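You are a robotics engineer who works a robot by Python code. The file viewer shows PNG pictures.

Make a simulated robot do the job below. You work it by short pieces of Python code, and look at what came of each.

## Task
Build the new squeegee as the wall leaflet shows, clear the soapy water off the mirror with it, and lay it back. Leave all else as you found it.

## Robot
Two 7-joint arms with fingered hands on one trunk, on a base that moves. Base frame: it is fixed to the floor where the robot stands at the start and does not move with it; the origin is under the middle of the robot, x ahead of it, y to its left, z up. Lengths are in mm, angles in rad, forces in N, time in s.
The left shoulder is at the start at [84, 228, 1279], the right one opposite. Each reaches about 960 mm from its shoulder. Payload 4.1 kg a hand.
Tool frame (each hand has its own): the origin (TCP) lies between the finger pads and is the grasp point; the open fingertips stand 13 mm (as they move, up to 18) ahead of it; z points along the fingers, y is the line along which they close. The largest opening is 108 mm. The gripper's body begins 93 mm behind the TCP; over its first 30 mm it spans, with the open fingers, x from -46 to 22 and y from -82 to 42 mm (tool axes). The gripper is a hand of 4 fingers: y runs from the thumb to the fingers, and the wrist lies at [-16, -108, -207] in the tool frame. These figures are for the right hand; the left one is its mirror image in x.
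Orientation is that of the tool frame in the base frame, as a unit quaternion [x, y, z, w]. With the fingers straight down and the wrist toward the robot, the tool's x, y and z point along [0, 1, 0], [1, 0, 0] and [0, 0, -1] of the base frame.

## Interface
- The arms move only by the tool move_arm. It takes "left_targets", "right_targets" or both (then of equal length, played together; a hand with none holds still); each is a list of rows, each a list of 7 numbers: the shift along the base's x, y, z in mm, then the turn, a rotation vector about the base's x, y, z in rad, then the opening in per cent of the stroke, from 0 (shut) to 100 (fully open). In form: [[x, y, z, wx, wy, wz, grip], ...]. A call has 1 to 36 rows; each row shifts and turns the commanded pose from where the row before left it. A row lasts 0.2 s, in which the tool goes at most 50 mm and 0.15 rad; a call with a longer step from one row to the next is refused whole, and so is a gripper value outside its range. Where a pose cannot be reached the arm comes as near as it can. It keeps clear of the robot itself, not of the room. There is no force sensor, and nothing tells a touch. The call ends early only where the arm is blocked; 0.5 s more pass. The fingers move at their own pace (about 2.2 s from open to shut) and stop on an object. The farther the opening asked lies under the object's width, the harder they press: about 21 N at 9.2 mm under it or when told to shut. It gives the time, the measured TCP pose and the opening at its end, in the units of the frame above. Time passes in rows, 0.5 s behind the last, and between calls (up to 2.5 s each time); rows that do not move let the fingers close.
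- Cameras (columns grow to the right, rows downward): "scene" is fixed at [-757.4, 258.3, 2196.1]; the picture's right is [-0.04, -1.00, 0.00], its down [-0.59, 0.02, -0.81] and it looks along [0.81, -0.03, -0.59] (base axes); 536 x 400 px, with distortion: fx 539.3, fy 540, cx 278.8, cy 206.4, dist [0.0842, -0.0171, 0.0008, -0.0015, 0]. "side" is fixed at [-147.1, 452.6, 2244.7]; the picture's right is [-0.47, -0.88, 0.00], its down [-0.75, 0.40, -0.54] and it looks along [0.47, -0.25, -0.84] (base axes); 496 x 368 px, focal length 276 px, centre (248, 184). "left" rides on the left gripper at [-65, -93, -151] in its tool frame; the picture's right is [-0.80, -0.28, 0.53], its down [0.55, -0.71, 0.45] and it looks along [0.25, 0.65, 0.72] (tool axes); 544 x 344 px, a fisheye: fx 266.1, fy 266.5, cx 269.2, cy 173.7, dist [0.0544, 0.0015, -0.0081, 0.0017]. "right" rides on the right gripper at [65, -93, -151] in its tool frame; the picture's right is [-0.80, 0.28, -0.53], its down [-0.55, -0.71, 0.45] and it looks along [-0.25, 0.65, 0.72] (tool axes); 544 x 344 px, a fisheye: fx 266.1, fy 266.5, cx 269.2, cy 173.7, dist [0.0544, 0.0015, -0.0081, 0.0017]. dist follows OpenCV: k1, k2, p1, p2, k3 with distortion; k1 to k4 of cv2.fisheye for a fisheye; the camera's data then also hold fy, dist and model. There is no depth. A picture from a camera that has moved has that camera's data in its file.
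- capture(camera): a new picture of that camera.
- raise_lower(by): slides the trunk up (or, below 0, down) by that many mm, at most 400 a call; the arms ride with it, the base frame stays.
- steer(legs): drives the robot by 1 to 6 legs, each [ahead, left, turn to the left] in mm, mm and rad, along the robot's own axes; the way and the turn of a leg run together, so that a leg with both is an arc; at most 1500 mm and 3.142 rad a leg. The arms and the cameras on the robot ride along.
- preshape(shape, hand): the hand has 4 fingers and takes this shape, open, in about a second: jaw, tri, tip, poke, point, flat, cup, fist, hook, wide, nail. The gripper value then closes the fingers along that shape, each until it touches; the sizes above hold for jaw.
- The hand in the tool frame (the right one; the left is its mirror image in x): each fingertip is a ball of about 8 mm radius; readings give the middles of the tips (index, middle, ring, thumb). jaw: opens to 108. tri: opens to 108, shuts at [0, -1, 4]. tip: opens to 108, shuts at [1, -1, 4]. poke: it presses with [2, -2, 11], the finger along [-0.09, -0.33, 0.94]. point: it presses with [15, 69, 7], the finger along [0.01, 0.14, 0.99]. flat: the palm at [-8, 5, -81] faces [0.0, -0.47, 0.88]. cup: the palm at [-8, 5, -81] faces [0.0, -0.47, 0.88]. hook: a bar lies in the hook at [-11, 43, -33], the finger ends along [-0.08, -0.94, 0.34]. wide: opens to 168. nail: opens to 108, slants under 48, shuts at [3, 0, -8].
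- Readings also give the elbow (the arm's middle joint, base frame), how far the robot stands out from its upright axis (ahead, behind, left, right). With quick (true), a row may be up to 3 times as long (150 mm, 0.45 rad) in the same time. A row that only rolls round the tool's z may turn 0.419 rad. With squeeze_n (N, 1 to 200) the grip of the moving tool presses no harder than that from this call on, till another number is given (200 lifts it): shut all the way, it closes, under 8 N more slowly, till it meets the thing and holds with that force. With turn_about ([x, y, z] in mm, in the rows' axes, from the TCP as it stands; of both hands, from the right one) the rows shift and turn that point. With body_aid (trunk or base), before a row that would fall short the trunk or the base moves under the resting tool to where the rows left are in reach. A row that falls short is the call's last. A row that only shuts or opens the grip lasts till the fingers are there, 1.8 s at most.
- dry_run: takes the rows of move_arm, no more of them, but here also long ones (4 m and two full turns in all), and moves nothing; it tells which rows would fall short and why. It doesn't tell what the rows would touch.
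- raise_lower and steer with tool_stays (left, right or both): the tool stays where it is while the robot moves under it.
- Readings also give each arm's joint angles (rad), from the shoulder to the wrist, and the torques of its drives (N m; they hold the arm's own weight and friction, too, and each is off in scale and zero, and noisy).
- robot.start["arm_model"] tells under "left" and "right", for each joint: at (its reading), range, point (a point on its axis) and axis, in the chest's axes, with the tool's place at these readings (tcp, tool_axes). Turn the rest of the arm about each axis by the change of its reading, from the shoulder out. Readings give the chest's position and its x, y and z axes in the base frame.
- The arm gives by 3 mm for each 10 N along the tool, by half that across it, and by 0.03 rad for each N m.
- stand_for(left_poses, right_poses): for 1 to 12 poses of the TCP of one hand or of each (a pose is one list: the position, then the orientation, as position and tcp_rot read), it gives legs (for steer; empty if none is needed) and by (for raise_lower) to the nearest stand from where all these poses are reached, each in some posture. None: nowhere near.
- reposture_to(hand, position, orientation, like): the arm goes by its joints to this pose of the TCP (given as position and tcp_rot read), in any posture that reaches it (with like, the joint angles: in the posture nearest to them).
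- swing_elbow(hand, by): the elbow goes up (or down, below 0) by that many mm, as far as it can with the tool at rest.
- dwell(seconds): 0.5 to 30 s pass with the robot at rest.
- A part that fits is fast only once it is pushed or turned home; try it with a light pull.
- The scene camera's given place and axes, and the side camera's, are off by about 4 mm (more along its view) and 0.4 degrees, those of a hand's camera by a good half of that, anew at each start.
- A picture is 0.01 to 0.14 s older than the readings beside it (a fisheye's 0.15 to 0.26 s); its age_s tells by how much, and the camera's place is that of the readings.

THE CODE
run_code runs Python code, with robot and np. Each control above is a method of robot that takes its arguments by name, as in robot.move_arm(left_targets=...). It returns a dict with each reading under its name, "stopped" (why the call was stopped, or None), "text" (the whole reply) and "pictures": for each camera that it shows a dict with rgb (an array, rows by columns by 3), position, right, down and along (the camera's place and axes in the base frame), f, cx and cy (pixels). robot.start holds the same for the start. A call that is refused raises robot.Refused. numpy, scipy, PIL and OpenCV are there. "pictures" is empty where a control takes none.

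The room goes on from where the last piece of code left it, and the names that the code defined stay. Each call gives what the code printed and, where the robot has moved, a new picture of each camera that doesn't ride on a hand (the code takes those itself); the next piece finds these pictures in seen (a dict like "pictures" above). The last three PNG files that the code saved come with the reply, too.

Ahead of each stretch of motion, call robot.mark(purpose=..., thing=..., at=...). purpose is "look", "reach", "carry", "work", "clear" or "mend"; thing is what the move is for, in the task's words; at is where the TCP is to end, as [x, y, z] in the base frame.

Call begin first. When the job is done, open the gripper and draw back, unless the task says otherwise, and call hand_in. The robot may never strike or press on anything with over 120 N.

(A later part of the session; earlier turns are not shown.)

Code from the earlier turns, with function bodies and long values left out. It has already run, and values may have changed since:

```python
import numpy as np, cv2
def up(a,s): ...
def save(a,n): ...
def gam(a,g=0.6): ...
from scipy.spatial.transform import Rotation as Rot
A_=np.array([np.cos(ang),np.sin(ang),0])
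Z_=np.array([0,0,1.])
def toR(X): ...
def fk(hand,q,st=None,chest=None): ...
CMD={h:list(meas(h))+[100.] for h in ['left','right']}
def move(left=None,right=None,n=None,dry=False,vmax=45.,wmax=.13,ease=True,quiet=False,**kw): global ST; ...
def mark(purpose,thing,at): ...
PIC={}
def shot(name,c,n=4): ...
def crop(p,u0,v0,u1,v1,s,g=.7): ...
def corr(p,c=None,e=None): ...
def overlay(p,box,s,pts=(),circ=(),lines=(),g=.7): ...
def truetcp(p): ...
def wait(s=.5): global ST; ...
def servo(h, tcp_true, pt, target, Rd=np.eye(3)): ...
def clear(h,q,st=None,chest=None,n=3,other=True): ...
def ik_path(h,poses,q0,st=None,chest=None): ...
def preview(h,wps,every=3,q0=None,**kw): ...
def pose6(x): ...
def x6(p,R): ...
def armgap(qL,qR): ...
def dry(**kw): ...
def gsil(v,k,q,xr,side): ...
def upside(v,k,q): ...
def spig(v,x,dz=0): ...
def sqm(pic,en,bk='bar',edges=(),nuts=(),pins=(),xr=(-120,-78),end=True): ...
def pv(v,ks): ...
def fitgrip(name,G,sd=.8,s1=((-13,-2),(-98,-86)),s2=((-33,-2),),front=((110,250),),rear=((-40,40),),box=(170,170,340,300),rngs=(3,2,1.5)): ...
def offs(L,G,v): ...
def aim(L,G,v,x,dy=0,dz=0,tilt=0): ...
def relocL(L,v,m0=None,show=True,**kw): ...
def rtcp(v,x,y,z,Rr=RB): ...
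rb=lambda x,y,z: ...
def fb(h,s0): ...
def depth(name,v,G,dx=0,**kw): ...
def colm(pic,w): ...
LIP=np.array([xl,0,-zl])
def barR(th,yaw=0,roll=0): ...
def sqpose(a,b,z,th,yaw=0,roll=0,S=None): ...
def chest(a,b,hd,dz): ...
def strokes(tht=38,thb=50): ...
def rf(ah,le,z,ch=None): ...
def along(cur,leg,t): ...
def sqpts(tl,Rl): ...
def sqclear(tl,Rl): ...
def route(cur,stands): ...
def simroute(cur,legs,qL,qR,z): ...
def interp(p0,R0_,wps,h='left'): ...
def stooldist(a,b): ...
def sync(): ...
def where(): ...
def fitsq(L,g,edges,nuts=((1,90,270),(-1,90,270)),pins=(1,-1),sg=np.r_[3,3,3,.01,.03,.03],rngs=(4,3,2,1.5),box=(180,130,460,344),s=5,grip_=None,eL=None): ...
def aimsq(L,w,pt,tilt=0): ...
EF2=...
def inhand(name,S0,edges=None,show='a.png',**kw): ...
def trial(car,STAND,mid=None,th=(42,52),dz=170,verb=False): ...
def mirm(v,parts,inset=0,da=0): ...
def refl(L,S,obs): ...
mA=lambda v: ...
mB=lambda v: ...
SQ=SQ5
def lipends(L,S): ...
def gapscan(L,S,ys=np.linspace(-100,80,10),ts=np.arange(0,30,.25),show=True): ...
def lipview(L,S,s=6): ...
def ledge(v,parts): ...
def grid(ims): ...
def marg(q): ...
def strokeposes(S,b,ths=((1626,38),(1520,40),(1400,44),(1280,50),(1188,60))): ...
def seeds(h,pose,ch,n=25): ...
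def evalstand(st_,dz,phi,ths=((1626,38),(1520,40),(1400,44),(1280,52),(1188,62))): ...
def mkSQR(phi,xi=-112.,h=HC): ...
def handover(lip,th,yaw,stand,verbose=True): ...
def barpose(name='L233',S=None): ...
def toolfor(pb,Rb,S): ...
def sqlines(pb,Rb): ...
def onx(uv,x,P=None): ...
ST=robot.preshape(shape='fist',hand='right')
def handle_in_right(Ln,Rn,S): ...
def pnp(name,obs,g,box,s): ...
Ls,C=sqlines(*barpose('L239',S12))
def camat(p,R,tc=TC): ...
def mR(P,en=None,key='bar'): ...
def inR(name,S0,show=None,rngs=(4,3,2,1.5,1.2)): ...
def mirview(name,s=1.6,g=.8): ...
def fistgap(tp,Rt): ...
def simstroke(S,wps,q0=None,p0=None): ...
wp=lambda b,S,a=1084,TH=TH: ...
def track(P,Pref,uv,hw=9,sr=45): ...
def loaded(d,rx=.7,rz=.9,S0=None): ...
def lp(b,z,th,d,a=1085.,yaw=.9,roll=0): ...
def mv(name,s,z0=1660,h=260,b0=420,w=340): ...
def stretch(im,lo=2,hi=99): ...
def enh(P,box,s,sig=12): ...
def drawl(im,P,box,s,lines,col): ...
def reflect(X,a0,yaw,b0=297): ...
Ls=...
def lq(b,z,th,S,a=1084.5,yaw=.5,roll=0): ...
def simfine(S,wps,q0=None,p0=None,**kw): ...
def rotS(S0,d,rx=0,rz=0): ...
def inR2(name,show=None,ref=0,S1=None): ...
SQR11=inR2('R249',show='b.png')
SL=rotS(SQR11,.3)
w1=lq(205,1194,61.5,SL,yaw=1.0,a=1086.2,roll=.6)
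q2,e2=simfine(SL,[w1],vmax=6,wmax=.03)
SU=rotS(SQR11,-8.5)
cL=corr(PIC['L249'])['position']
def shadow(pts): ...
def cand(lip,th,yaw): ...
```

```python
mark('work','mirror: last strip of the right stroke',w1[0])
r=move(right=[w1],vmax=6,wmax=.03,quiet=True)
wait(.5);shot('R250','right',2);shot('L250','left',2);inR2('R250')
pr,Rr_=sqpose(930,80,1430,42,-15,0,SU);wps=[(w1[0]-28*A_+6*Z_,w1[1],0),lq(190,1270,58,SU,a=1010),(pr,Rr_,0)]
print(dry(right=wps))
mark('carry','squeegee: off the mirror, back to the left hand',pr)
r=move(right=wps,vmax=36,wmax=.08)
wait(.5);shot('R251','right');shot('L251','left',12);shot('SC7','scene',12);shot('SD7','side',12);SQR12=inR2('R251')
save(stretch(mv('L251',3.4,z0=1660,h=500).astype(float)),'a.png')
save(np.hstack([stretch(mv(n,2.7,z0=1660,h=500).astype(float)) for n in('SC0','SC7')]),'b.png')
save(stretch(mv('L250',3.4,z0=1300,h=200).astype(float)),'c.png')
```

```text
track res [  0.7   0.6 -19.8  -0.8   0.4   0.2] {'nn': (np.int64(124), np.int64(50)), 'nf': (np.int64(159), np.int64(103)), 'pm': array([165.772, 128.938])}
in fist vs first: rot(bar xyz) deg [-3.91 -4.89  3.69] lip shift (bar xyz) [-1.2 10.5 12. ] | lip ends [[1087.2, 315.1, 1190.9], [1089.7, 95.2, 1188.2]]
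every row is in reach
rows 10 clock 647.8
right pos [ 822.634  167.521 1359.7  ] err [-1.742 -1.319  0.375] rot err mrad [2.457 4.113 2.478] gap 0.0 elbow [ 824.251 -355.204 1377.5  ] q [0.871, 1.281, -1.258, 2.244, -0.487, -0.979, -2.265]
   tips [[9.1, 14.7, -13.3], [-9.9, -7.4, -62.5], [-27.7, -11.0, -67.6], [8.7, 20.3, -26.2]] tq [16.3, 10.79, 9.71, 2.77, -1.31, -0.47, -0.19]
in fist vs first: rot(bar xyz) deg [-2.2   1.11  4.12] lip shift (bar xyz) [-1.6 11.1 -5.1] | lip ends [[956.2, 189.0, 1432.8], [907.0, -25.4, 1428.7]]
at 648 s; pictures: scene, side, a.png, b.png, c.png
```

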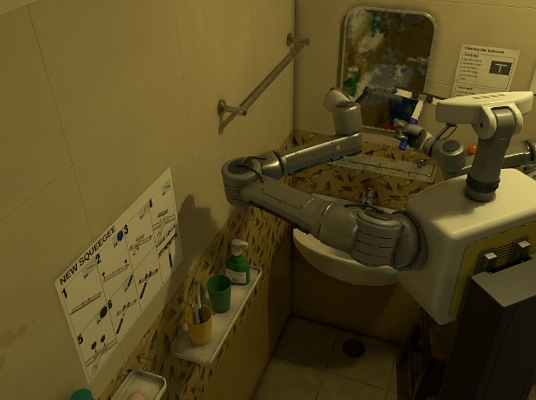

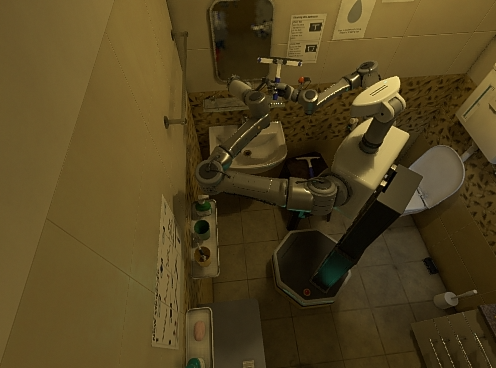

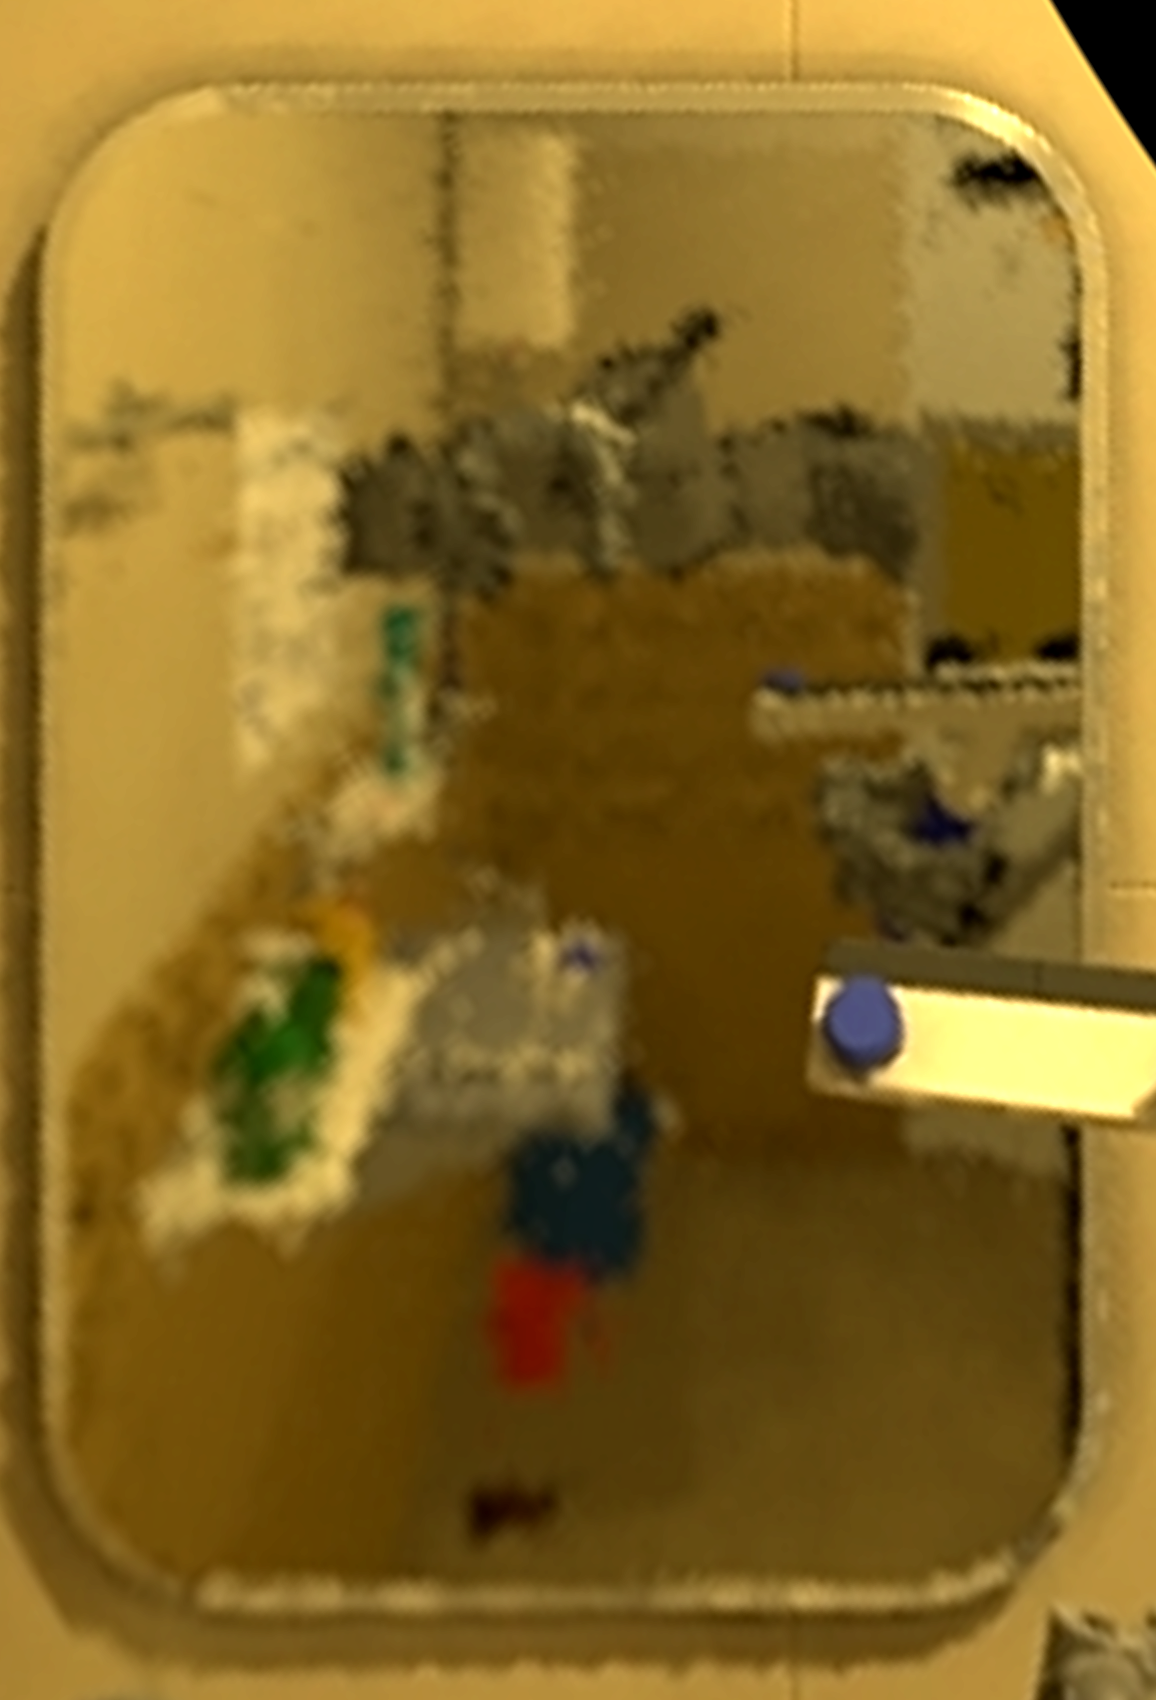

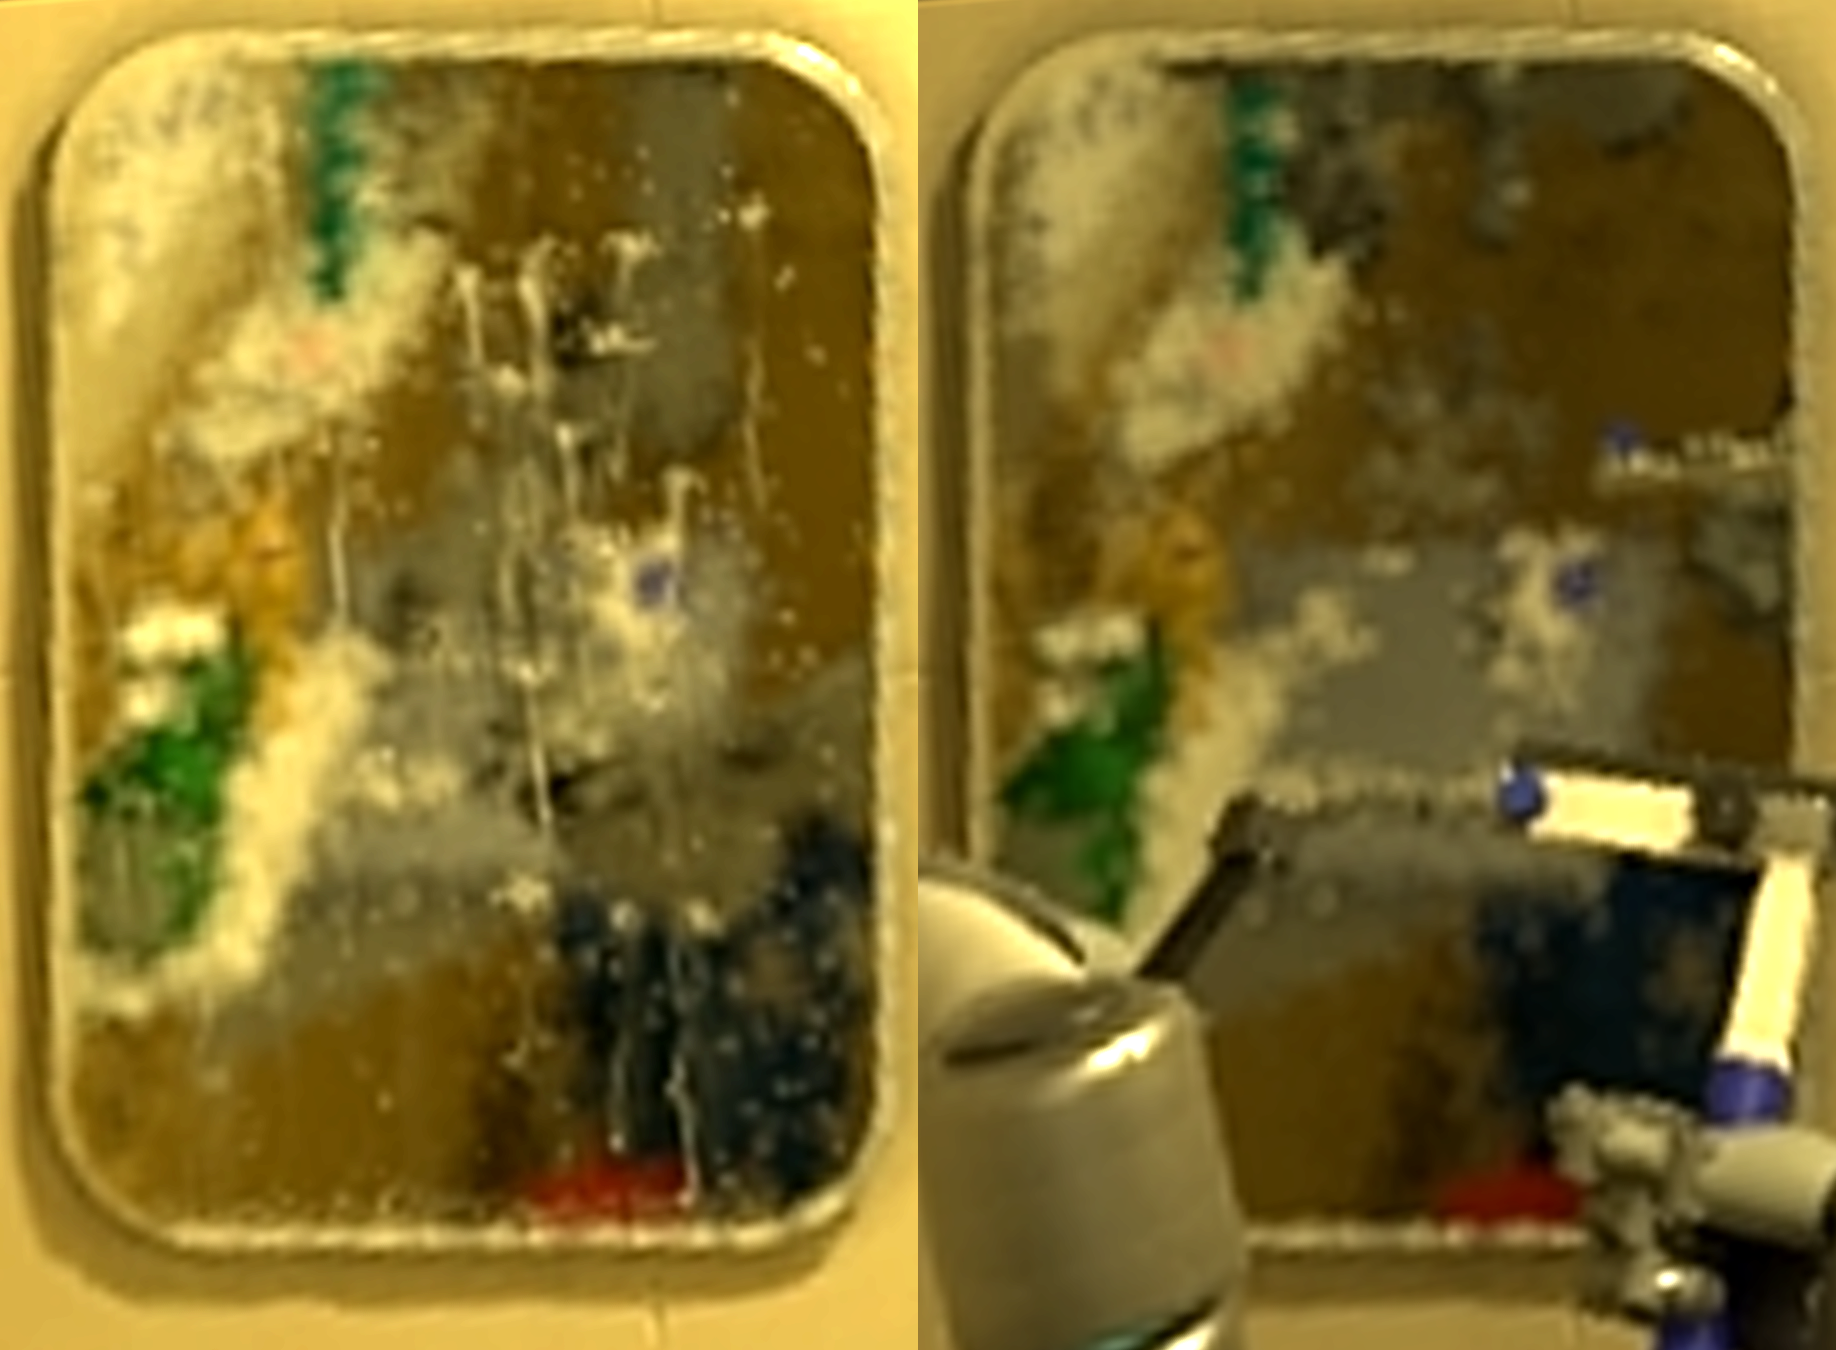

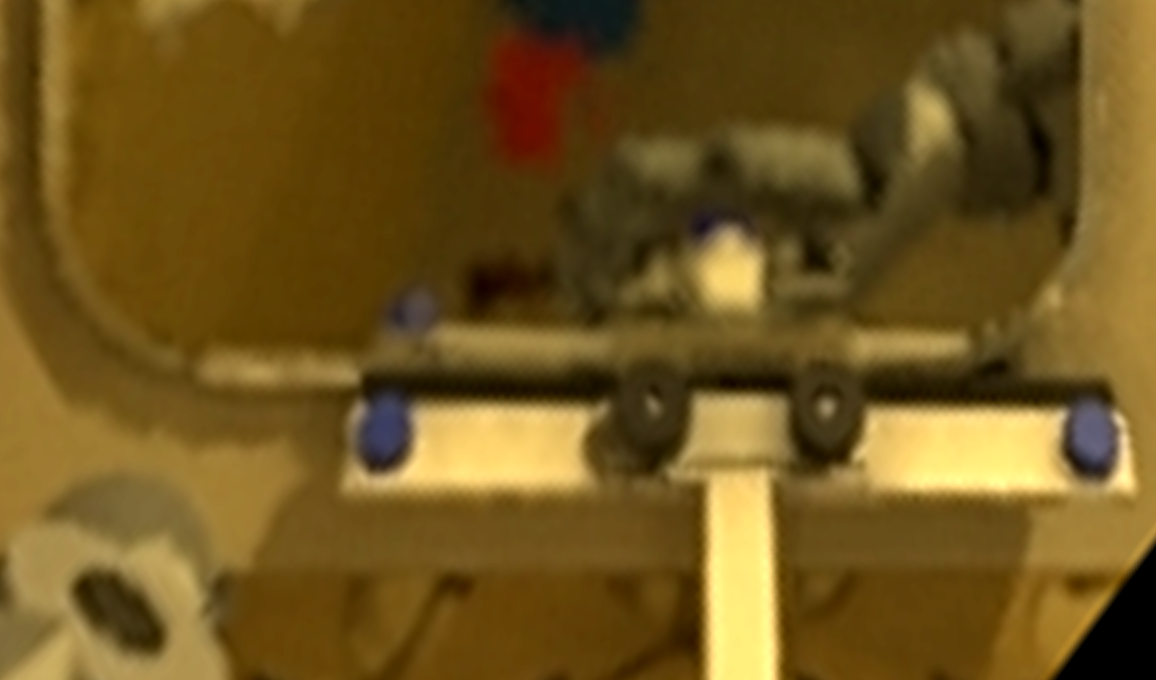

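```python
def hp(im,s,k=600):
    l=np.log(im.astype(np.float32).mean(2)+5);h=l-cv2.GaussianBlur(l,(0,0),s);return np.repeat(np.clip(128+h*k,0,255)[...,None],3,2)
save(np.hstack([stretch(mv(n,1.8,z0=1660,h=500).astype(float)) for n in('SD0','SD7')]+[hp(mv('L251',1.8,z0=1660,h=500),10)]),'a.png')
save(np.hstack([hp(mv(n,1.4,z0=1660,h=500),10,900) for n in('R240','R241','R249','R251')]),'b.png')
save(up(gam(PIC['R251']['rgb']),2.5),'c.png')
```

```text
at 648 s; pictures: a.png, b.png, c.png
```

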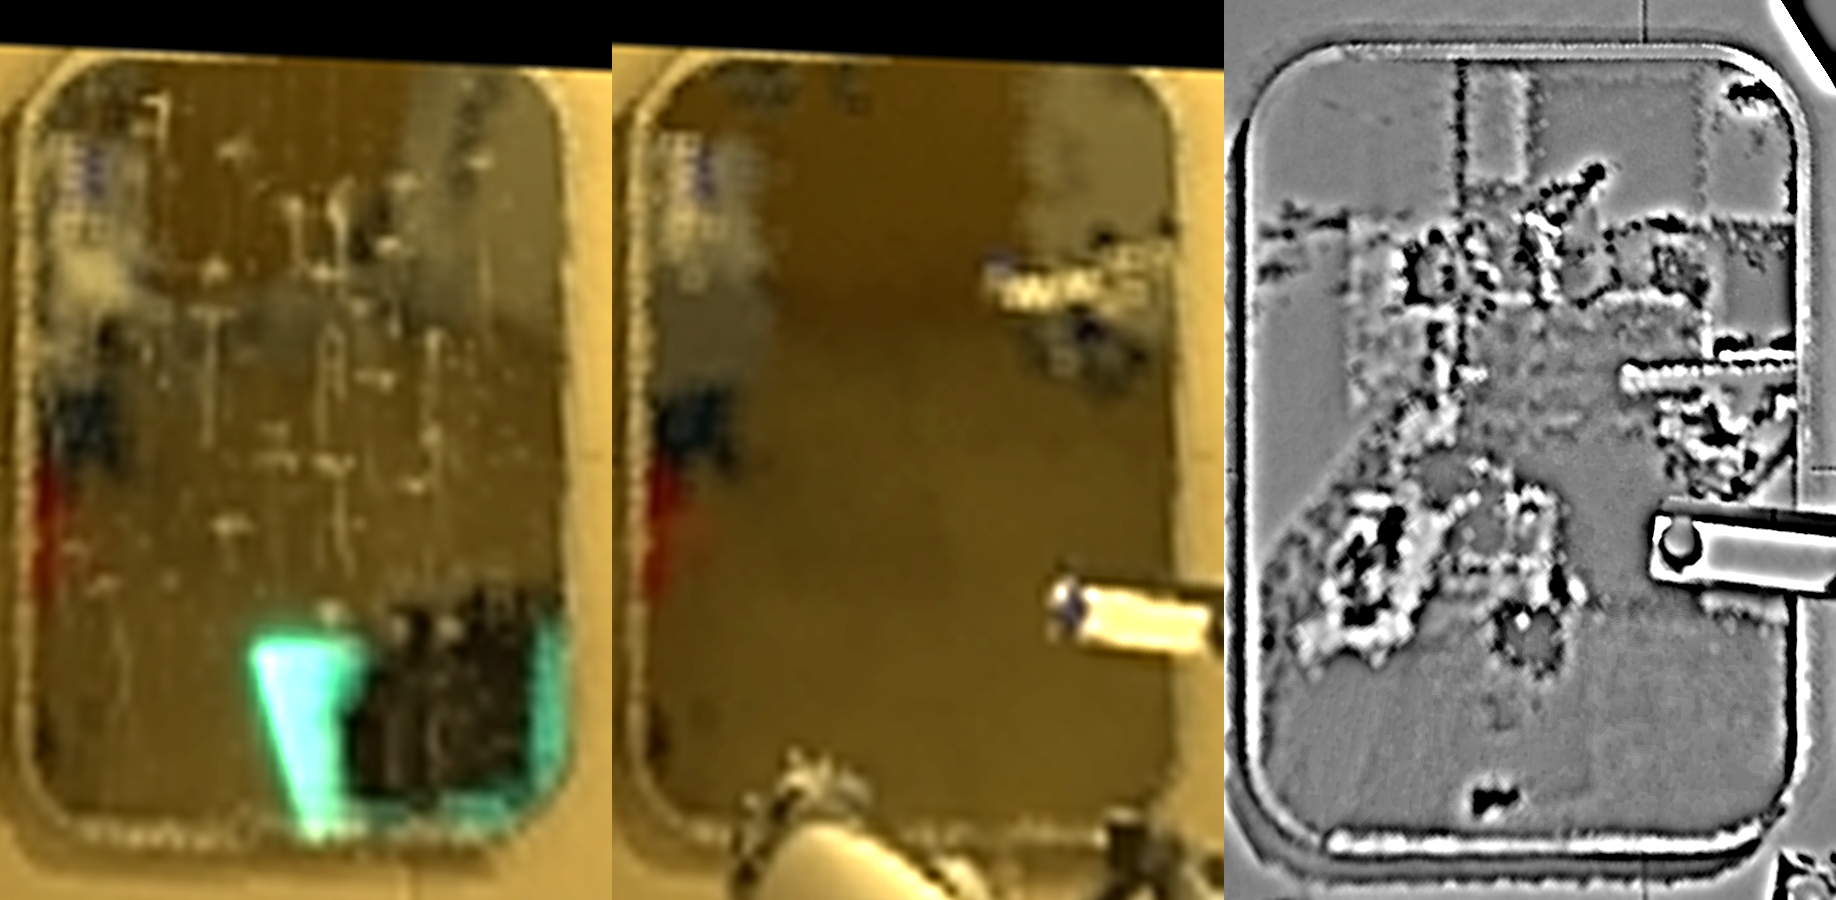

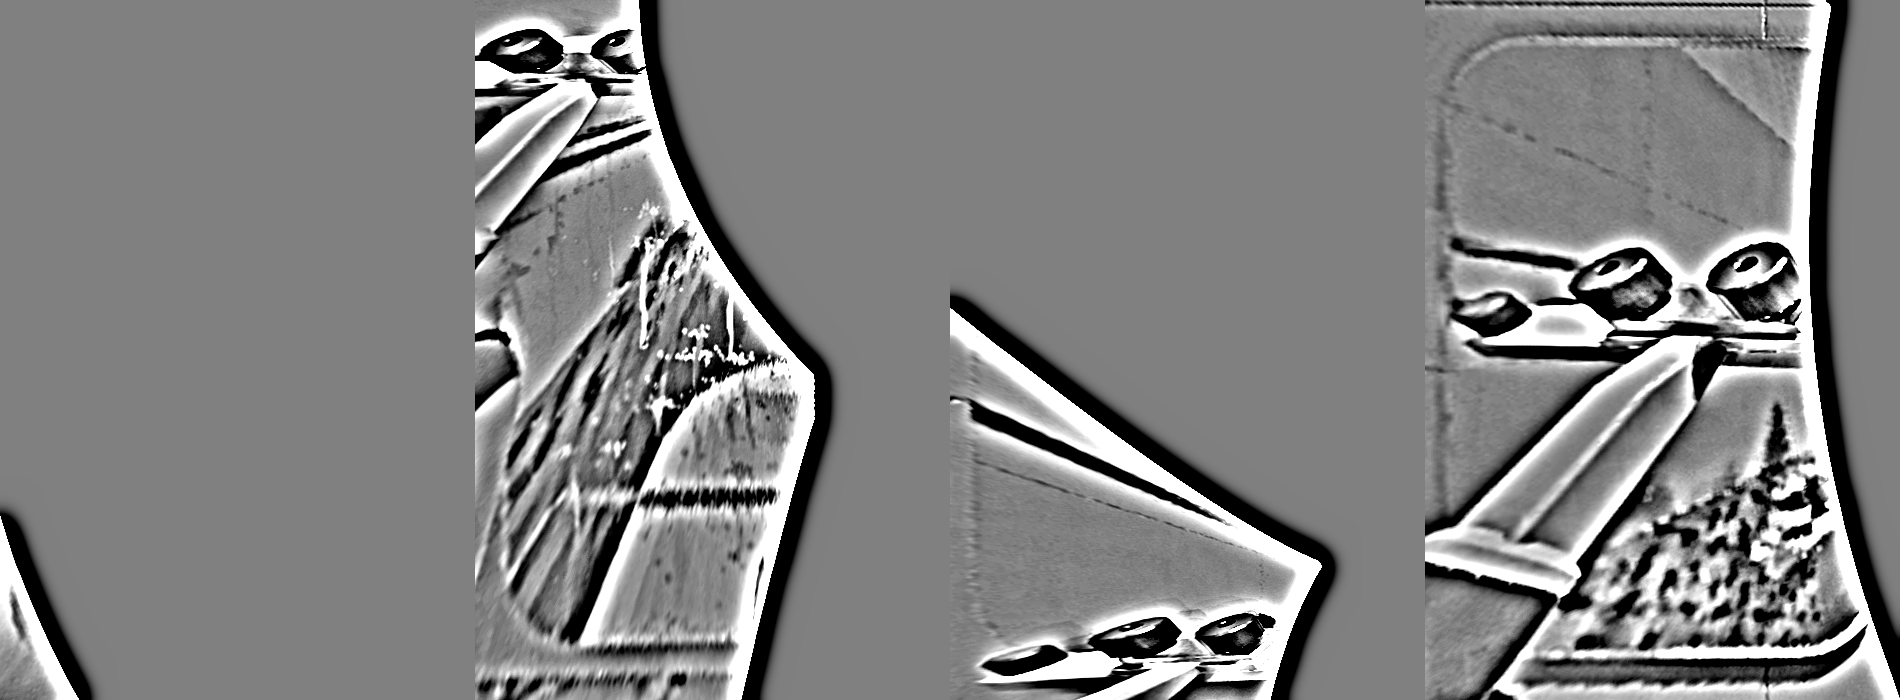

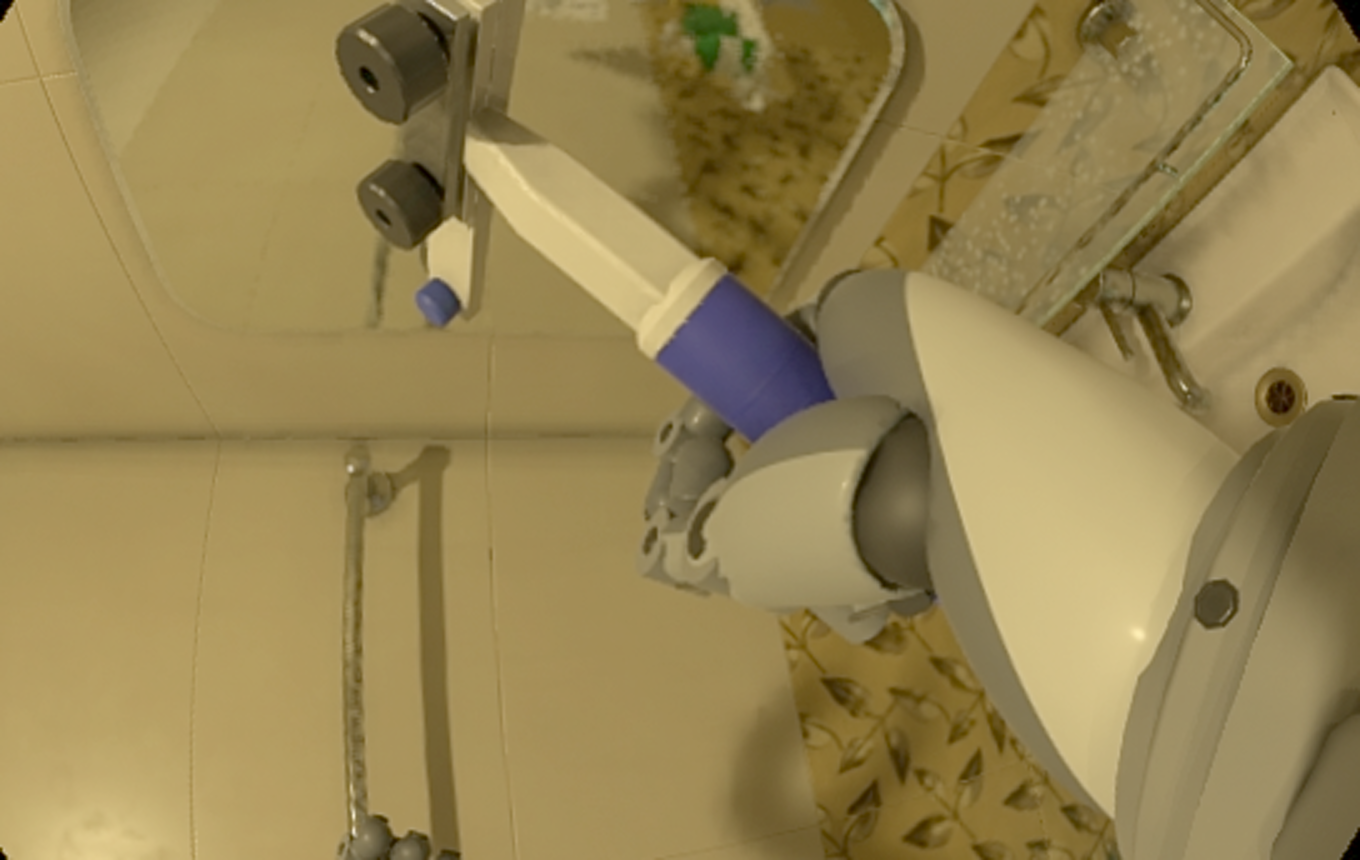

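```python
tp,Rt=truetcp(PIC['R251']);pb,Rb=tp+Rt@SQR12[0],Rt@SQR12[1]
Rl=Rb@np.diag([-1.,1,-1])@Rot.from_rotvec([0,np.radians(-3),0]).as_matrix();pl=pb+Rb@[-33.5,0,9.5]
wps=[(pl-Rl[:,2]*75,Rl,32),(pl-Rl[:,2]*28,Rl,32)]
o=preview('left',wps+[(pl,Rl,32)],every=1);qR=np.array(ST['right_joint angles']);print([armgap(x,qR)[0] for x,_ in o]);print(dry(left=wps+[(pl,Rl,32)]))
```

```text
0 [1.38, 0.75, -1.13, 2.13, 0.34, -1.27, 2.47] err 0.000 [ 270.  435. 1423.] [(88, 'elbow', 'lwall'), (90, 'upper', 'lwall'), (102, 'fore1', 'lwall')]
1 [1.44, 0.66, -1.15, 2.1, 0.38, -1.38, 2.51] err 0.000 [ 307.  418. 1433.] [(88, 'elbow', 'rail'), (100, 'upper', 'rail'), (101, 'fore1', 'rail')]
2 [1.51, 0.54, -1.16, 2.05, 0.44, -1.5, 2.56] err 0.000 [ 351.  392. 1445.] [(72, 'elbow', 'rail'), (81, 'upper', 'rail'), (93, 'fore1', 'rail')]
3 [1.57, 0.42, -1.17, 1.98, 0.51, -1.6, 2.6] err 0.000 [ 390.  359. 1457.] [(81, 'elbow', 'rail'), (88, 'upper', 'rail'), (100, 'fore1', 'rail')]
4 [1.64, 0.3, -1.16, 1.88, 0.57, -1.68, 2.64] err 0.000 [ 425.  321. 1468.] [(112, 'elbow', 'rail'), (116, 'upper', 'rail'), (128, 'fore1', 'rail')]
5 [1.66, 0.21, -1.18, 1.77, 0.58, -1.67, 2.65] err 0.000 [ 447.  293. 1466.] [(141, 'elbow', 'rail'), (144, 'upper', 'rail'), (156, 'fore1', 'rail')]
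6 [1.65, 0.16, -1.22, 1.67, 0.55, -1.6, 2.66] err 0.000 [ 457.  277. 1456.] [(157, 'elbow', 'rail'), (161, 'upper', 'rail'), (173, 'fore1', 'rail')]
7 [1.65, 0.13, -1.24, 1.61, 0.53, -1.57, 2.66] err 0.001 [ 463.  269. 1451.] [(166, 'elbow', 'rail'), (170, 'upper', 'rail'), (182, 'fore1', 'rail')]
[(239, 'flange', 'flange'), (209, 'flange', 'flange'), (172, 'wrist', 'wrist'), (137, 'wrist', 'wrist'), (106, 'flange', 'cam'), (72, 'flange', 'cam'), (43, 'wrist', 'wrist'), (27, 'wrist', 'wrist')]
every row is in reach
at 648 s; pictures: scene, side
```

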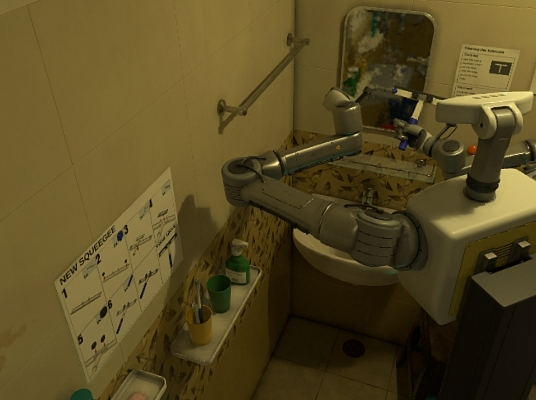

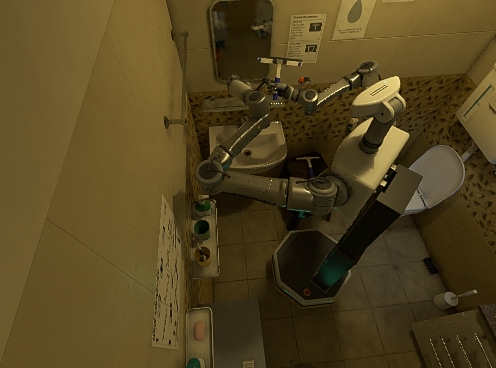

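```python
Rl=Rb@Rot.from_rotvec([np.radians(-4),0,0]).as_matrix()@np.diag([-1.,1,-1])@Rot.from_rotvec([0,np.radians(-2),0]).as_matrix();pl=pb+Rb@[-33.5,0,9.5]
wps=[(pl-Rl[:,2]*75,Rl,32),(pl-Rl[:,2]*28,Rl,32)]
o=ik_path('left',interp(*CMD['left'][:2],wps+[(pl,Rl,32)]),ST['left_joint angles']);print([armgap(x,qR)[0] for x,_ in o][-3:])
assert armgap(o[-1][0],qR)[0][0]>32
mark('reach','neck of the squeegee',pl)
r=move(left=wps,vmax=38)
wait(.5);shot('L252','left');shot('R252','right');SQR13=inR2('R252')
tp,Rt=truetcp(PIC['R252']);pb,Rb=tp+Rt@SQR13[0],Rt@SQR13[1];Ls,C=sqlines(pb,Rb)
save(overlay(PIC['L252'],(130,100,460,344),4,lines=Ls,circ=C),'a.png');save(up(gam(PIC['R252']['rgb']),2.5),'b.png')
```

```text
[(83, 'flange', 'cam'), (56, 'wrist', 'wrist'), (40, 'wrist', 'wrist')]
rows 9 clock 651.3
left pos [ 861.091  100.196 1417.8  ] err [-2.162  0.472 -0.142] rot err mrad [-1.924 -1.621 -2.56 ] gap 32.6 elbow [ 443.059  291.21  1459.9  ] q [1.665, 0.216, -1.183, 1.726, 0.625, -1.571, 2.625]
   tips [[-7.6, 25.0, 5.5], [9.8, 23.6, 3.9], [27.7, 25.2, -0.1], [2.2, -26.4, 2.8]] tq [21.0, 7.17, 9.33, -0.71, -1.47, 0.25, 0.0]
Traceback (most recent call last):
  File "code319", line 7, in <module>
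    wait(.5);shot('L252','left');shot('R252','right');SQR13=inR2('R252')
                                                            ~~~~^^^^^^^^
  File "code309", line 12, in inR2
    n,lab,stt,cen=cv2.connectedComponentsWithStats((bl&(np.arange(g.shape[1])<200)[None]&(np.arange(g.shape[0])>90)[:,None]&(np.arange(g.shape[0])<170)[:,None]).astype(np.uint8));i=1+stt[1:,4].argmax();obs['pm']=cen[i]
                                                                                                                                                                                       ~~~~~~~~~~~~~~~~^^
ValueError: attempt to get argmax of an empty sequence
at 652 s; pictures: scene, side
```

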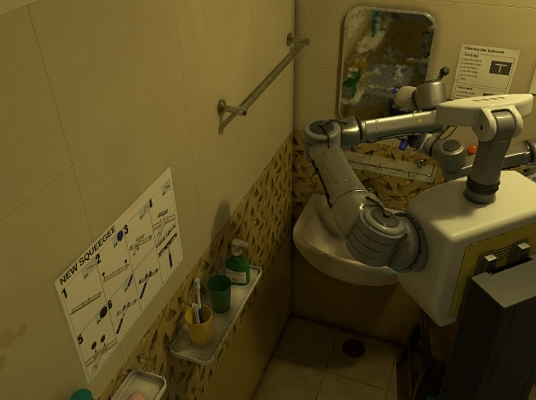

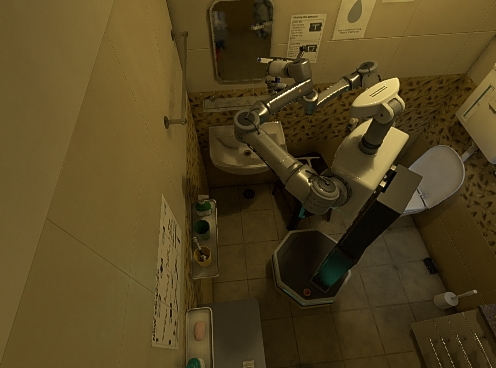

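```python
tp,Rt=truetcp(PIC['R252']);pb,Rb=tp+Rt@SQR12[0],Rt@SQR12[1];Ls,C=sqlines(pb,Rb)
save(overlay(PIC['L252'],(130,100,460,344),4,lines=Ls,circ=C),'a.png');save(up(gam(PIC['R252']['rgb']),2.5),'b.png')
```

```text
at 652 s; pictures: a.png, b.png
```

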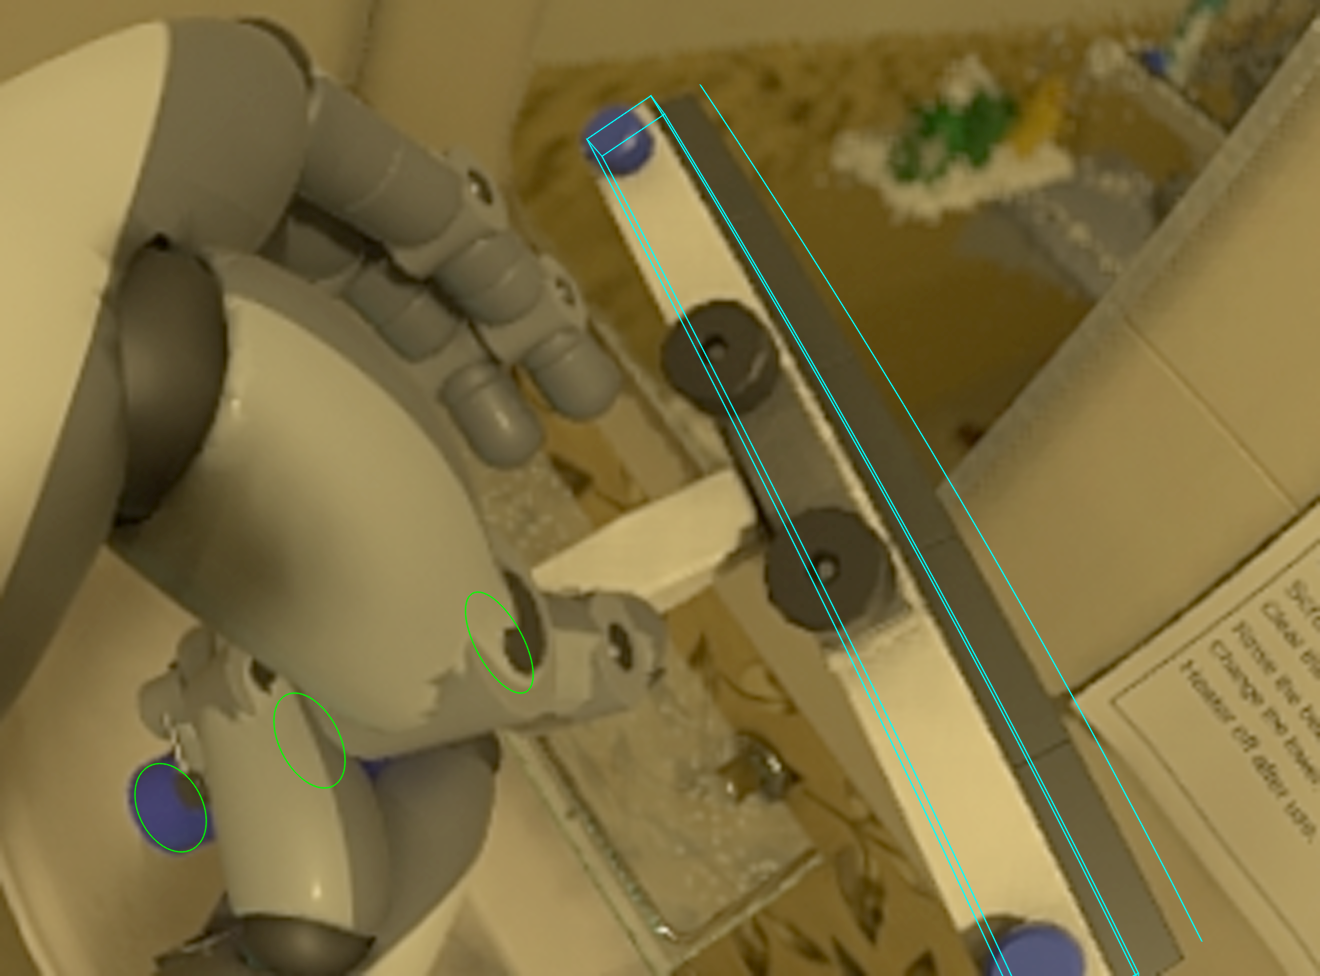

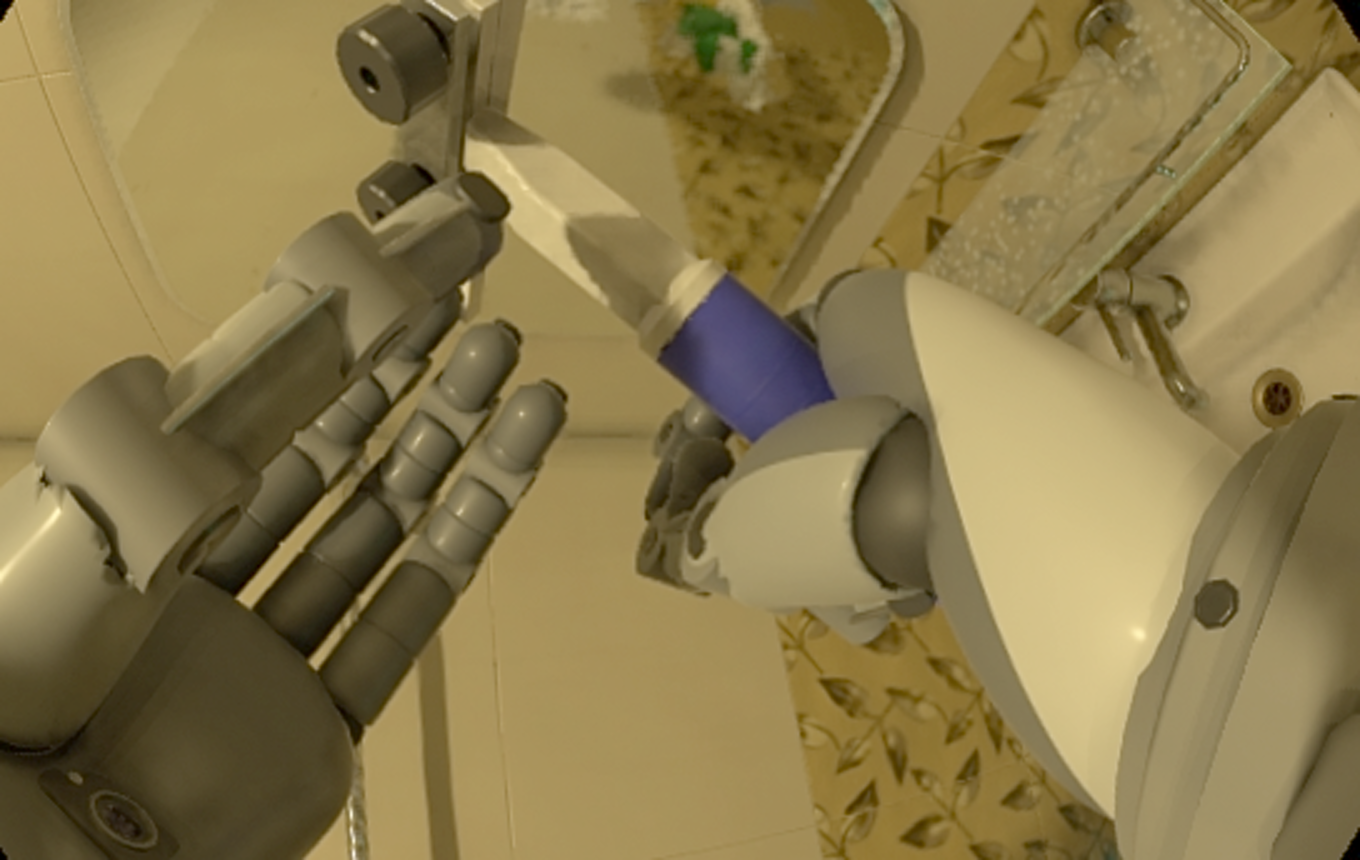

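```python
g=pnp('L252',dict(pf=(616,137),nf=(716,349),nn=(826,569),lf=(692,94),ln=(1183,958)),x6(pb,Rb),np.array([130,100]),4)
w,S14,im=fitsq(PIC['L252'],g,EF2,pins=(1,),box=(130,100,460,344),s=4,rngs=(2.5,2,1.5,1.2),sg=np.r_[3,3,3,.02,.02,.02]);save(im,'a.png')
p_,R_=pose6(w['bar']);print('vs right arm',(Rb.T@(p_-pb)).round(1),np.degrees(Rot.from_matrix(Rb.T@R_).as_rotvec()).round(1))
print('tips on neck',[(S14[1].T@(np.array(t)-S14[0])).round(1).tolist() for t in PIC['L252']['tips']])
# cross-check: left fingertips seen by the right camera
tl,Rl_=truetcp(PIC['L252']);tips=[tl+Rl_@t for t in PIC['L252']['tips']]
tips2=[pb+Rb@(R_.T@(t-p_)) for t in tips]
save(overlay(PIC['R252'],(100,20,330,220),5,circ=[(t,7.5,None) for t in tips2],pts=tips),'b.png')
```

```text
pnp res [-0.9 -0.5  0.   0.4  0.  -0.2  0.9  0.3  0.  -0.1]
bar [909.64, 87.32, 1416.49, -4.4, -49.09, -12.62]; 
in tool [-29.8, 0.5, 40.1] x [-1.0, -0.001, 0.023] y [-0.003, 0.997, -0.072]
vs right arm [-3.3 -0.3 -0.8] [ 0.4 -1.  -0.4]
tips on neck [[-23.0, 26.9, 32.3], [-40.4, 25.6, 33.6], [-58.4, 27.4, 37.0], [-32.8, -24.2, 38.4]]
at 652 s; pictures: a.png, b.png
```

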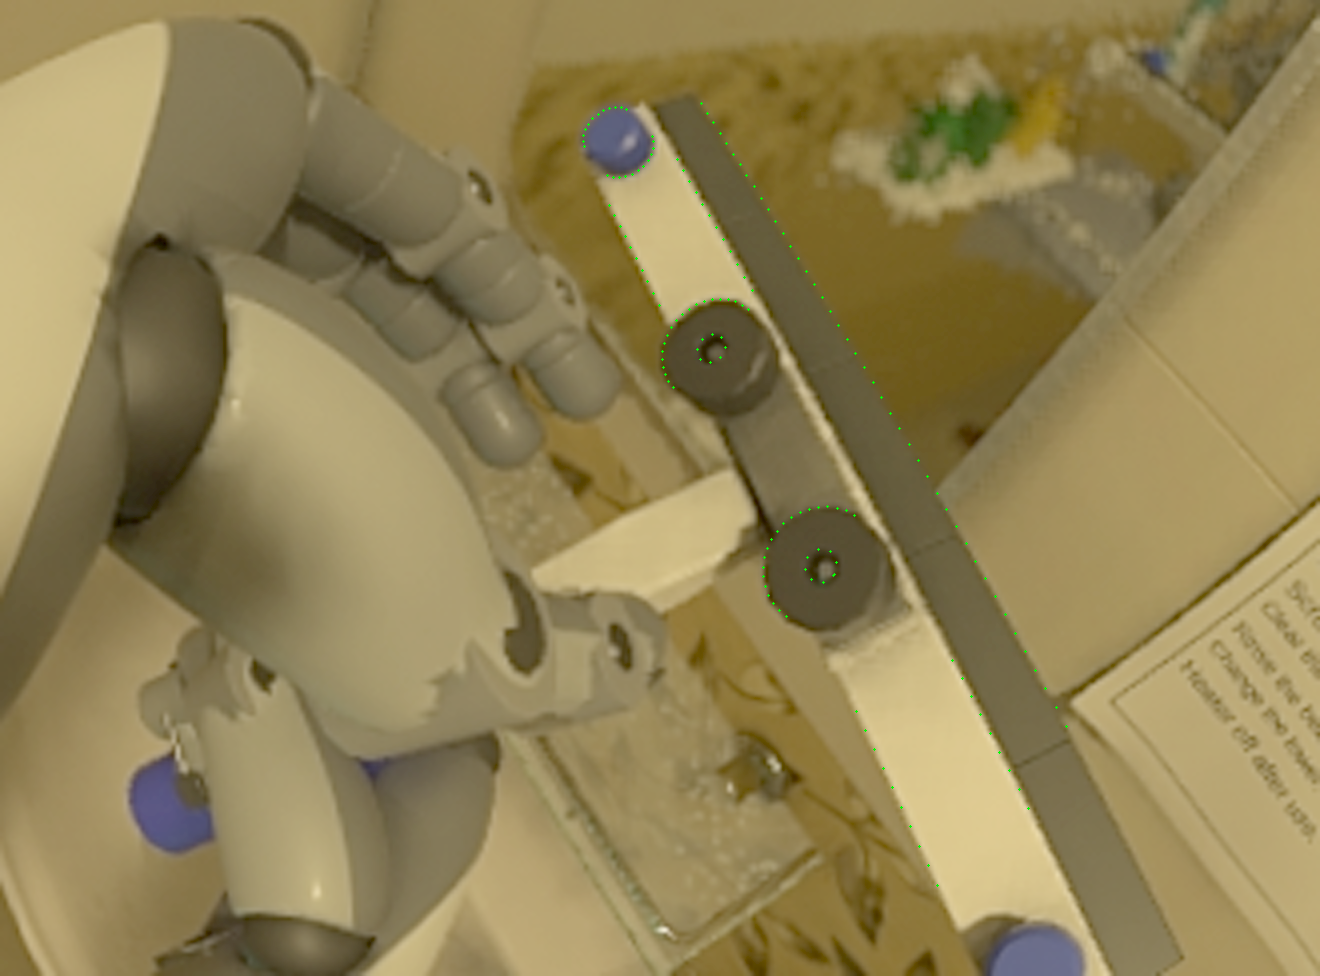

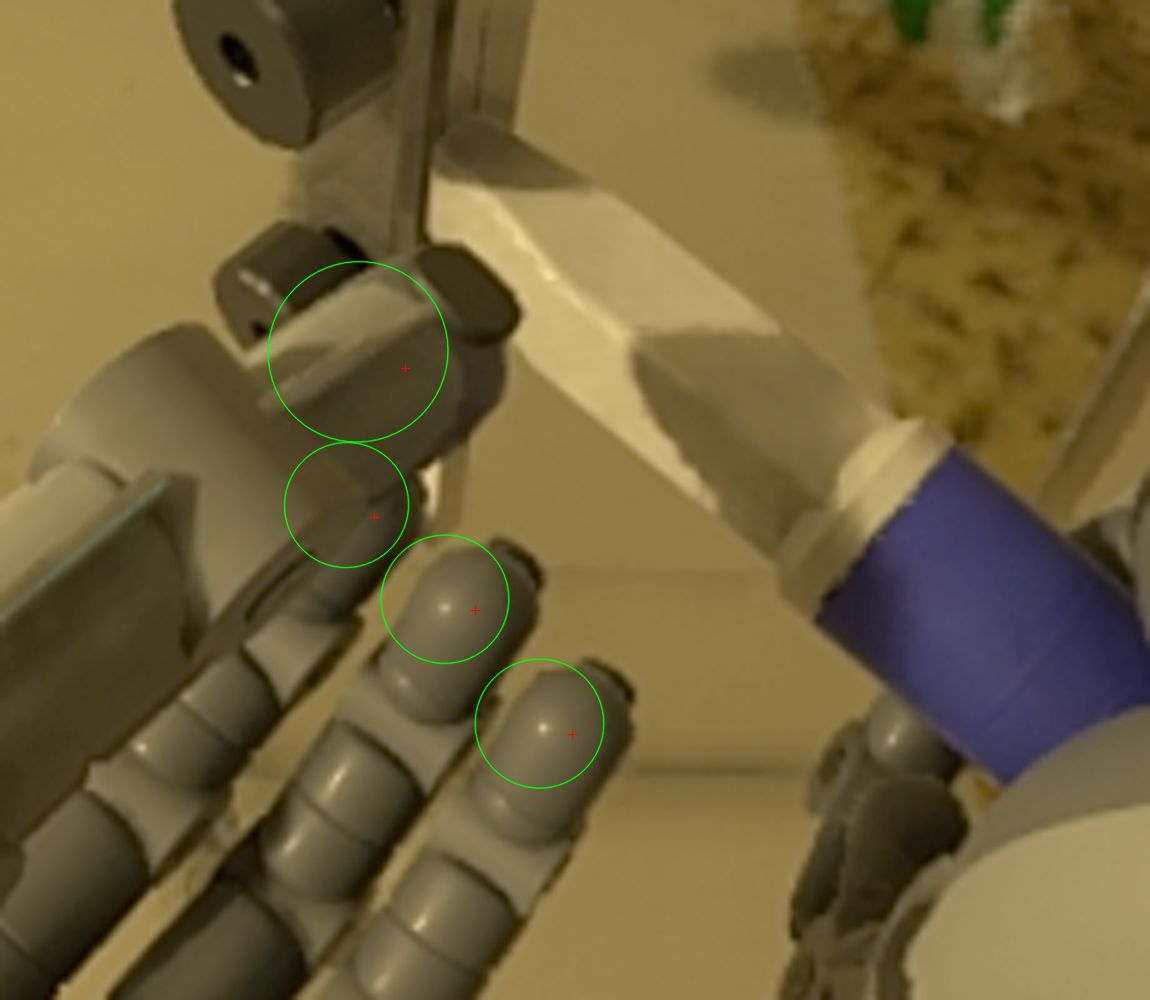

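```python
tl,Rl_=truetcp(PIC['L252']);Rw=R_@Rot.from_rotvec([np.radians(-3.5),0,0]).as_matrix()@np.diag([-1.,1,-1])@Rot.from_rotvec([0,np.radians(-2.5),0]).as_matrix()
wp_=servo('left',tl,tl,p_+R_@[-33.2,0,9.3],Rw@Rl_.T); print(toR(wp_[0]-CMD['left'][0]))
mark('reach','neck of the squeegee',wp_[0])
r=move(left=[(wp_[0],wp_[1],32)],vmax=14)
wait(.5);shot('L253','left');shot('R253','right')
w,S15,im=fitsq(PIC['L253'],w['bar'],EF2,pins=(1,),box=(130,100,460,344),s=4,rngs=(4,3,2,1.5,1.2),sg=np.r_[3,3,3,.02,.02,.02]);save(im,'a.png')
print('tips on neck',[(S15[1].T@(np.array(t)-S15[0])).round(1).tolist() for t in PIC['L253']['tips']]);save(crop(PIC['R253'],100,10,330,220,5,.7),'b.png')
```

```text
[ 20.147  -6.555 -21.63 ]
rows 3 clock 652.9
left pos [ 881.305   93.926 1396.9  ] err [-2.094  0.757  0.588] rot err mrad [-2.752 -4.577 -0.753] gap 32.6 elbow [ 452.676  275.488 1446.7  ] q [1.642, 0.166, -1.222, 1.653, 0.56, -1.525, 2.646]
   tips [[-7.6, 25.0, 5.5], [9.8, 23.6, 3.9], [27.7, 25.2, -0.1], [2.2, -26.4, 2.8]] tq [21.24, 7.14, 9.27, -0.49, -1.48, 0.09, 0.07]
bar [910.05, 86.19, 1415.68, -4.76, -48.57, -12.85]; 
in tool [-32.1, 0.1, 11.1] x [-0.999, -0.003, 0.054] y [-0.006, 0.999, -0.053]
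tips on neck [[-24.8, 25.0, 3.0], [-42.3, 23.6, 3.7], [-60.4, 25.3, 6.6], [-34.6, -26.2, 7.9]]
at 654 s; pictures: scene, side, a.png, b.png
```

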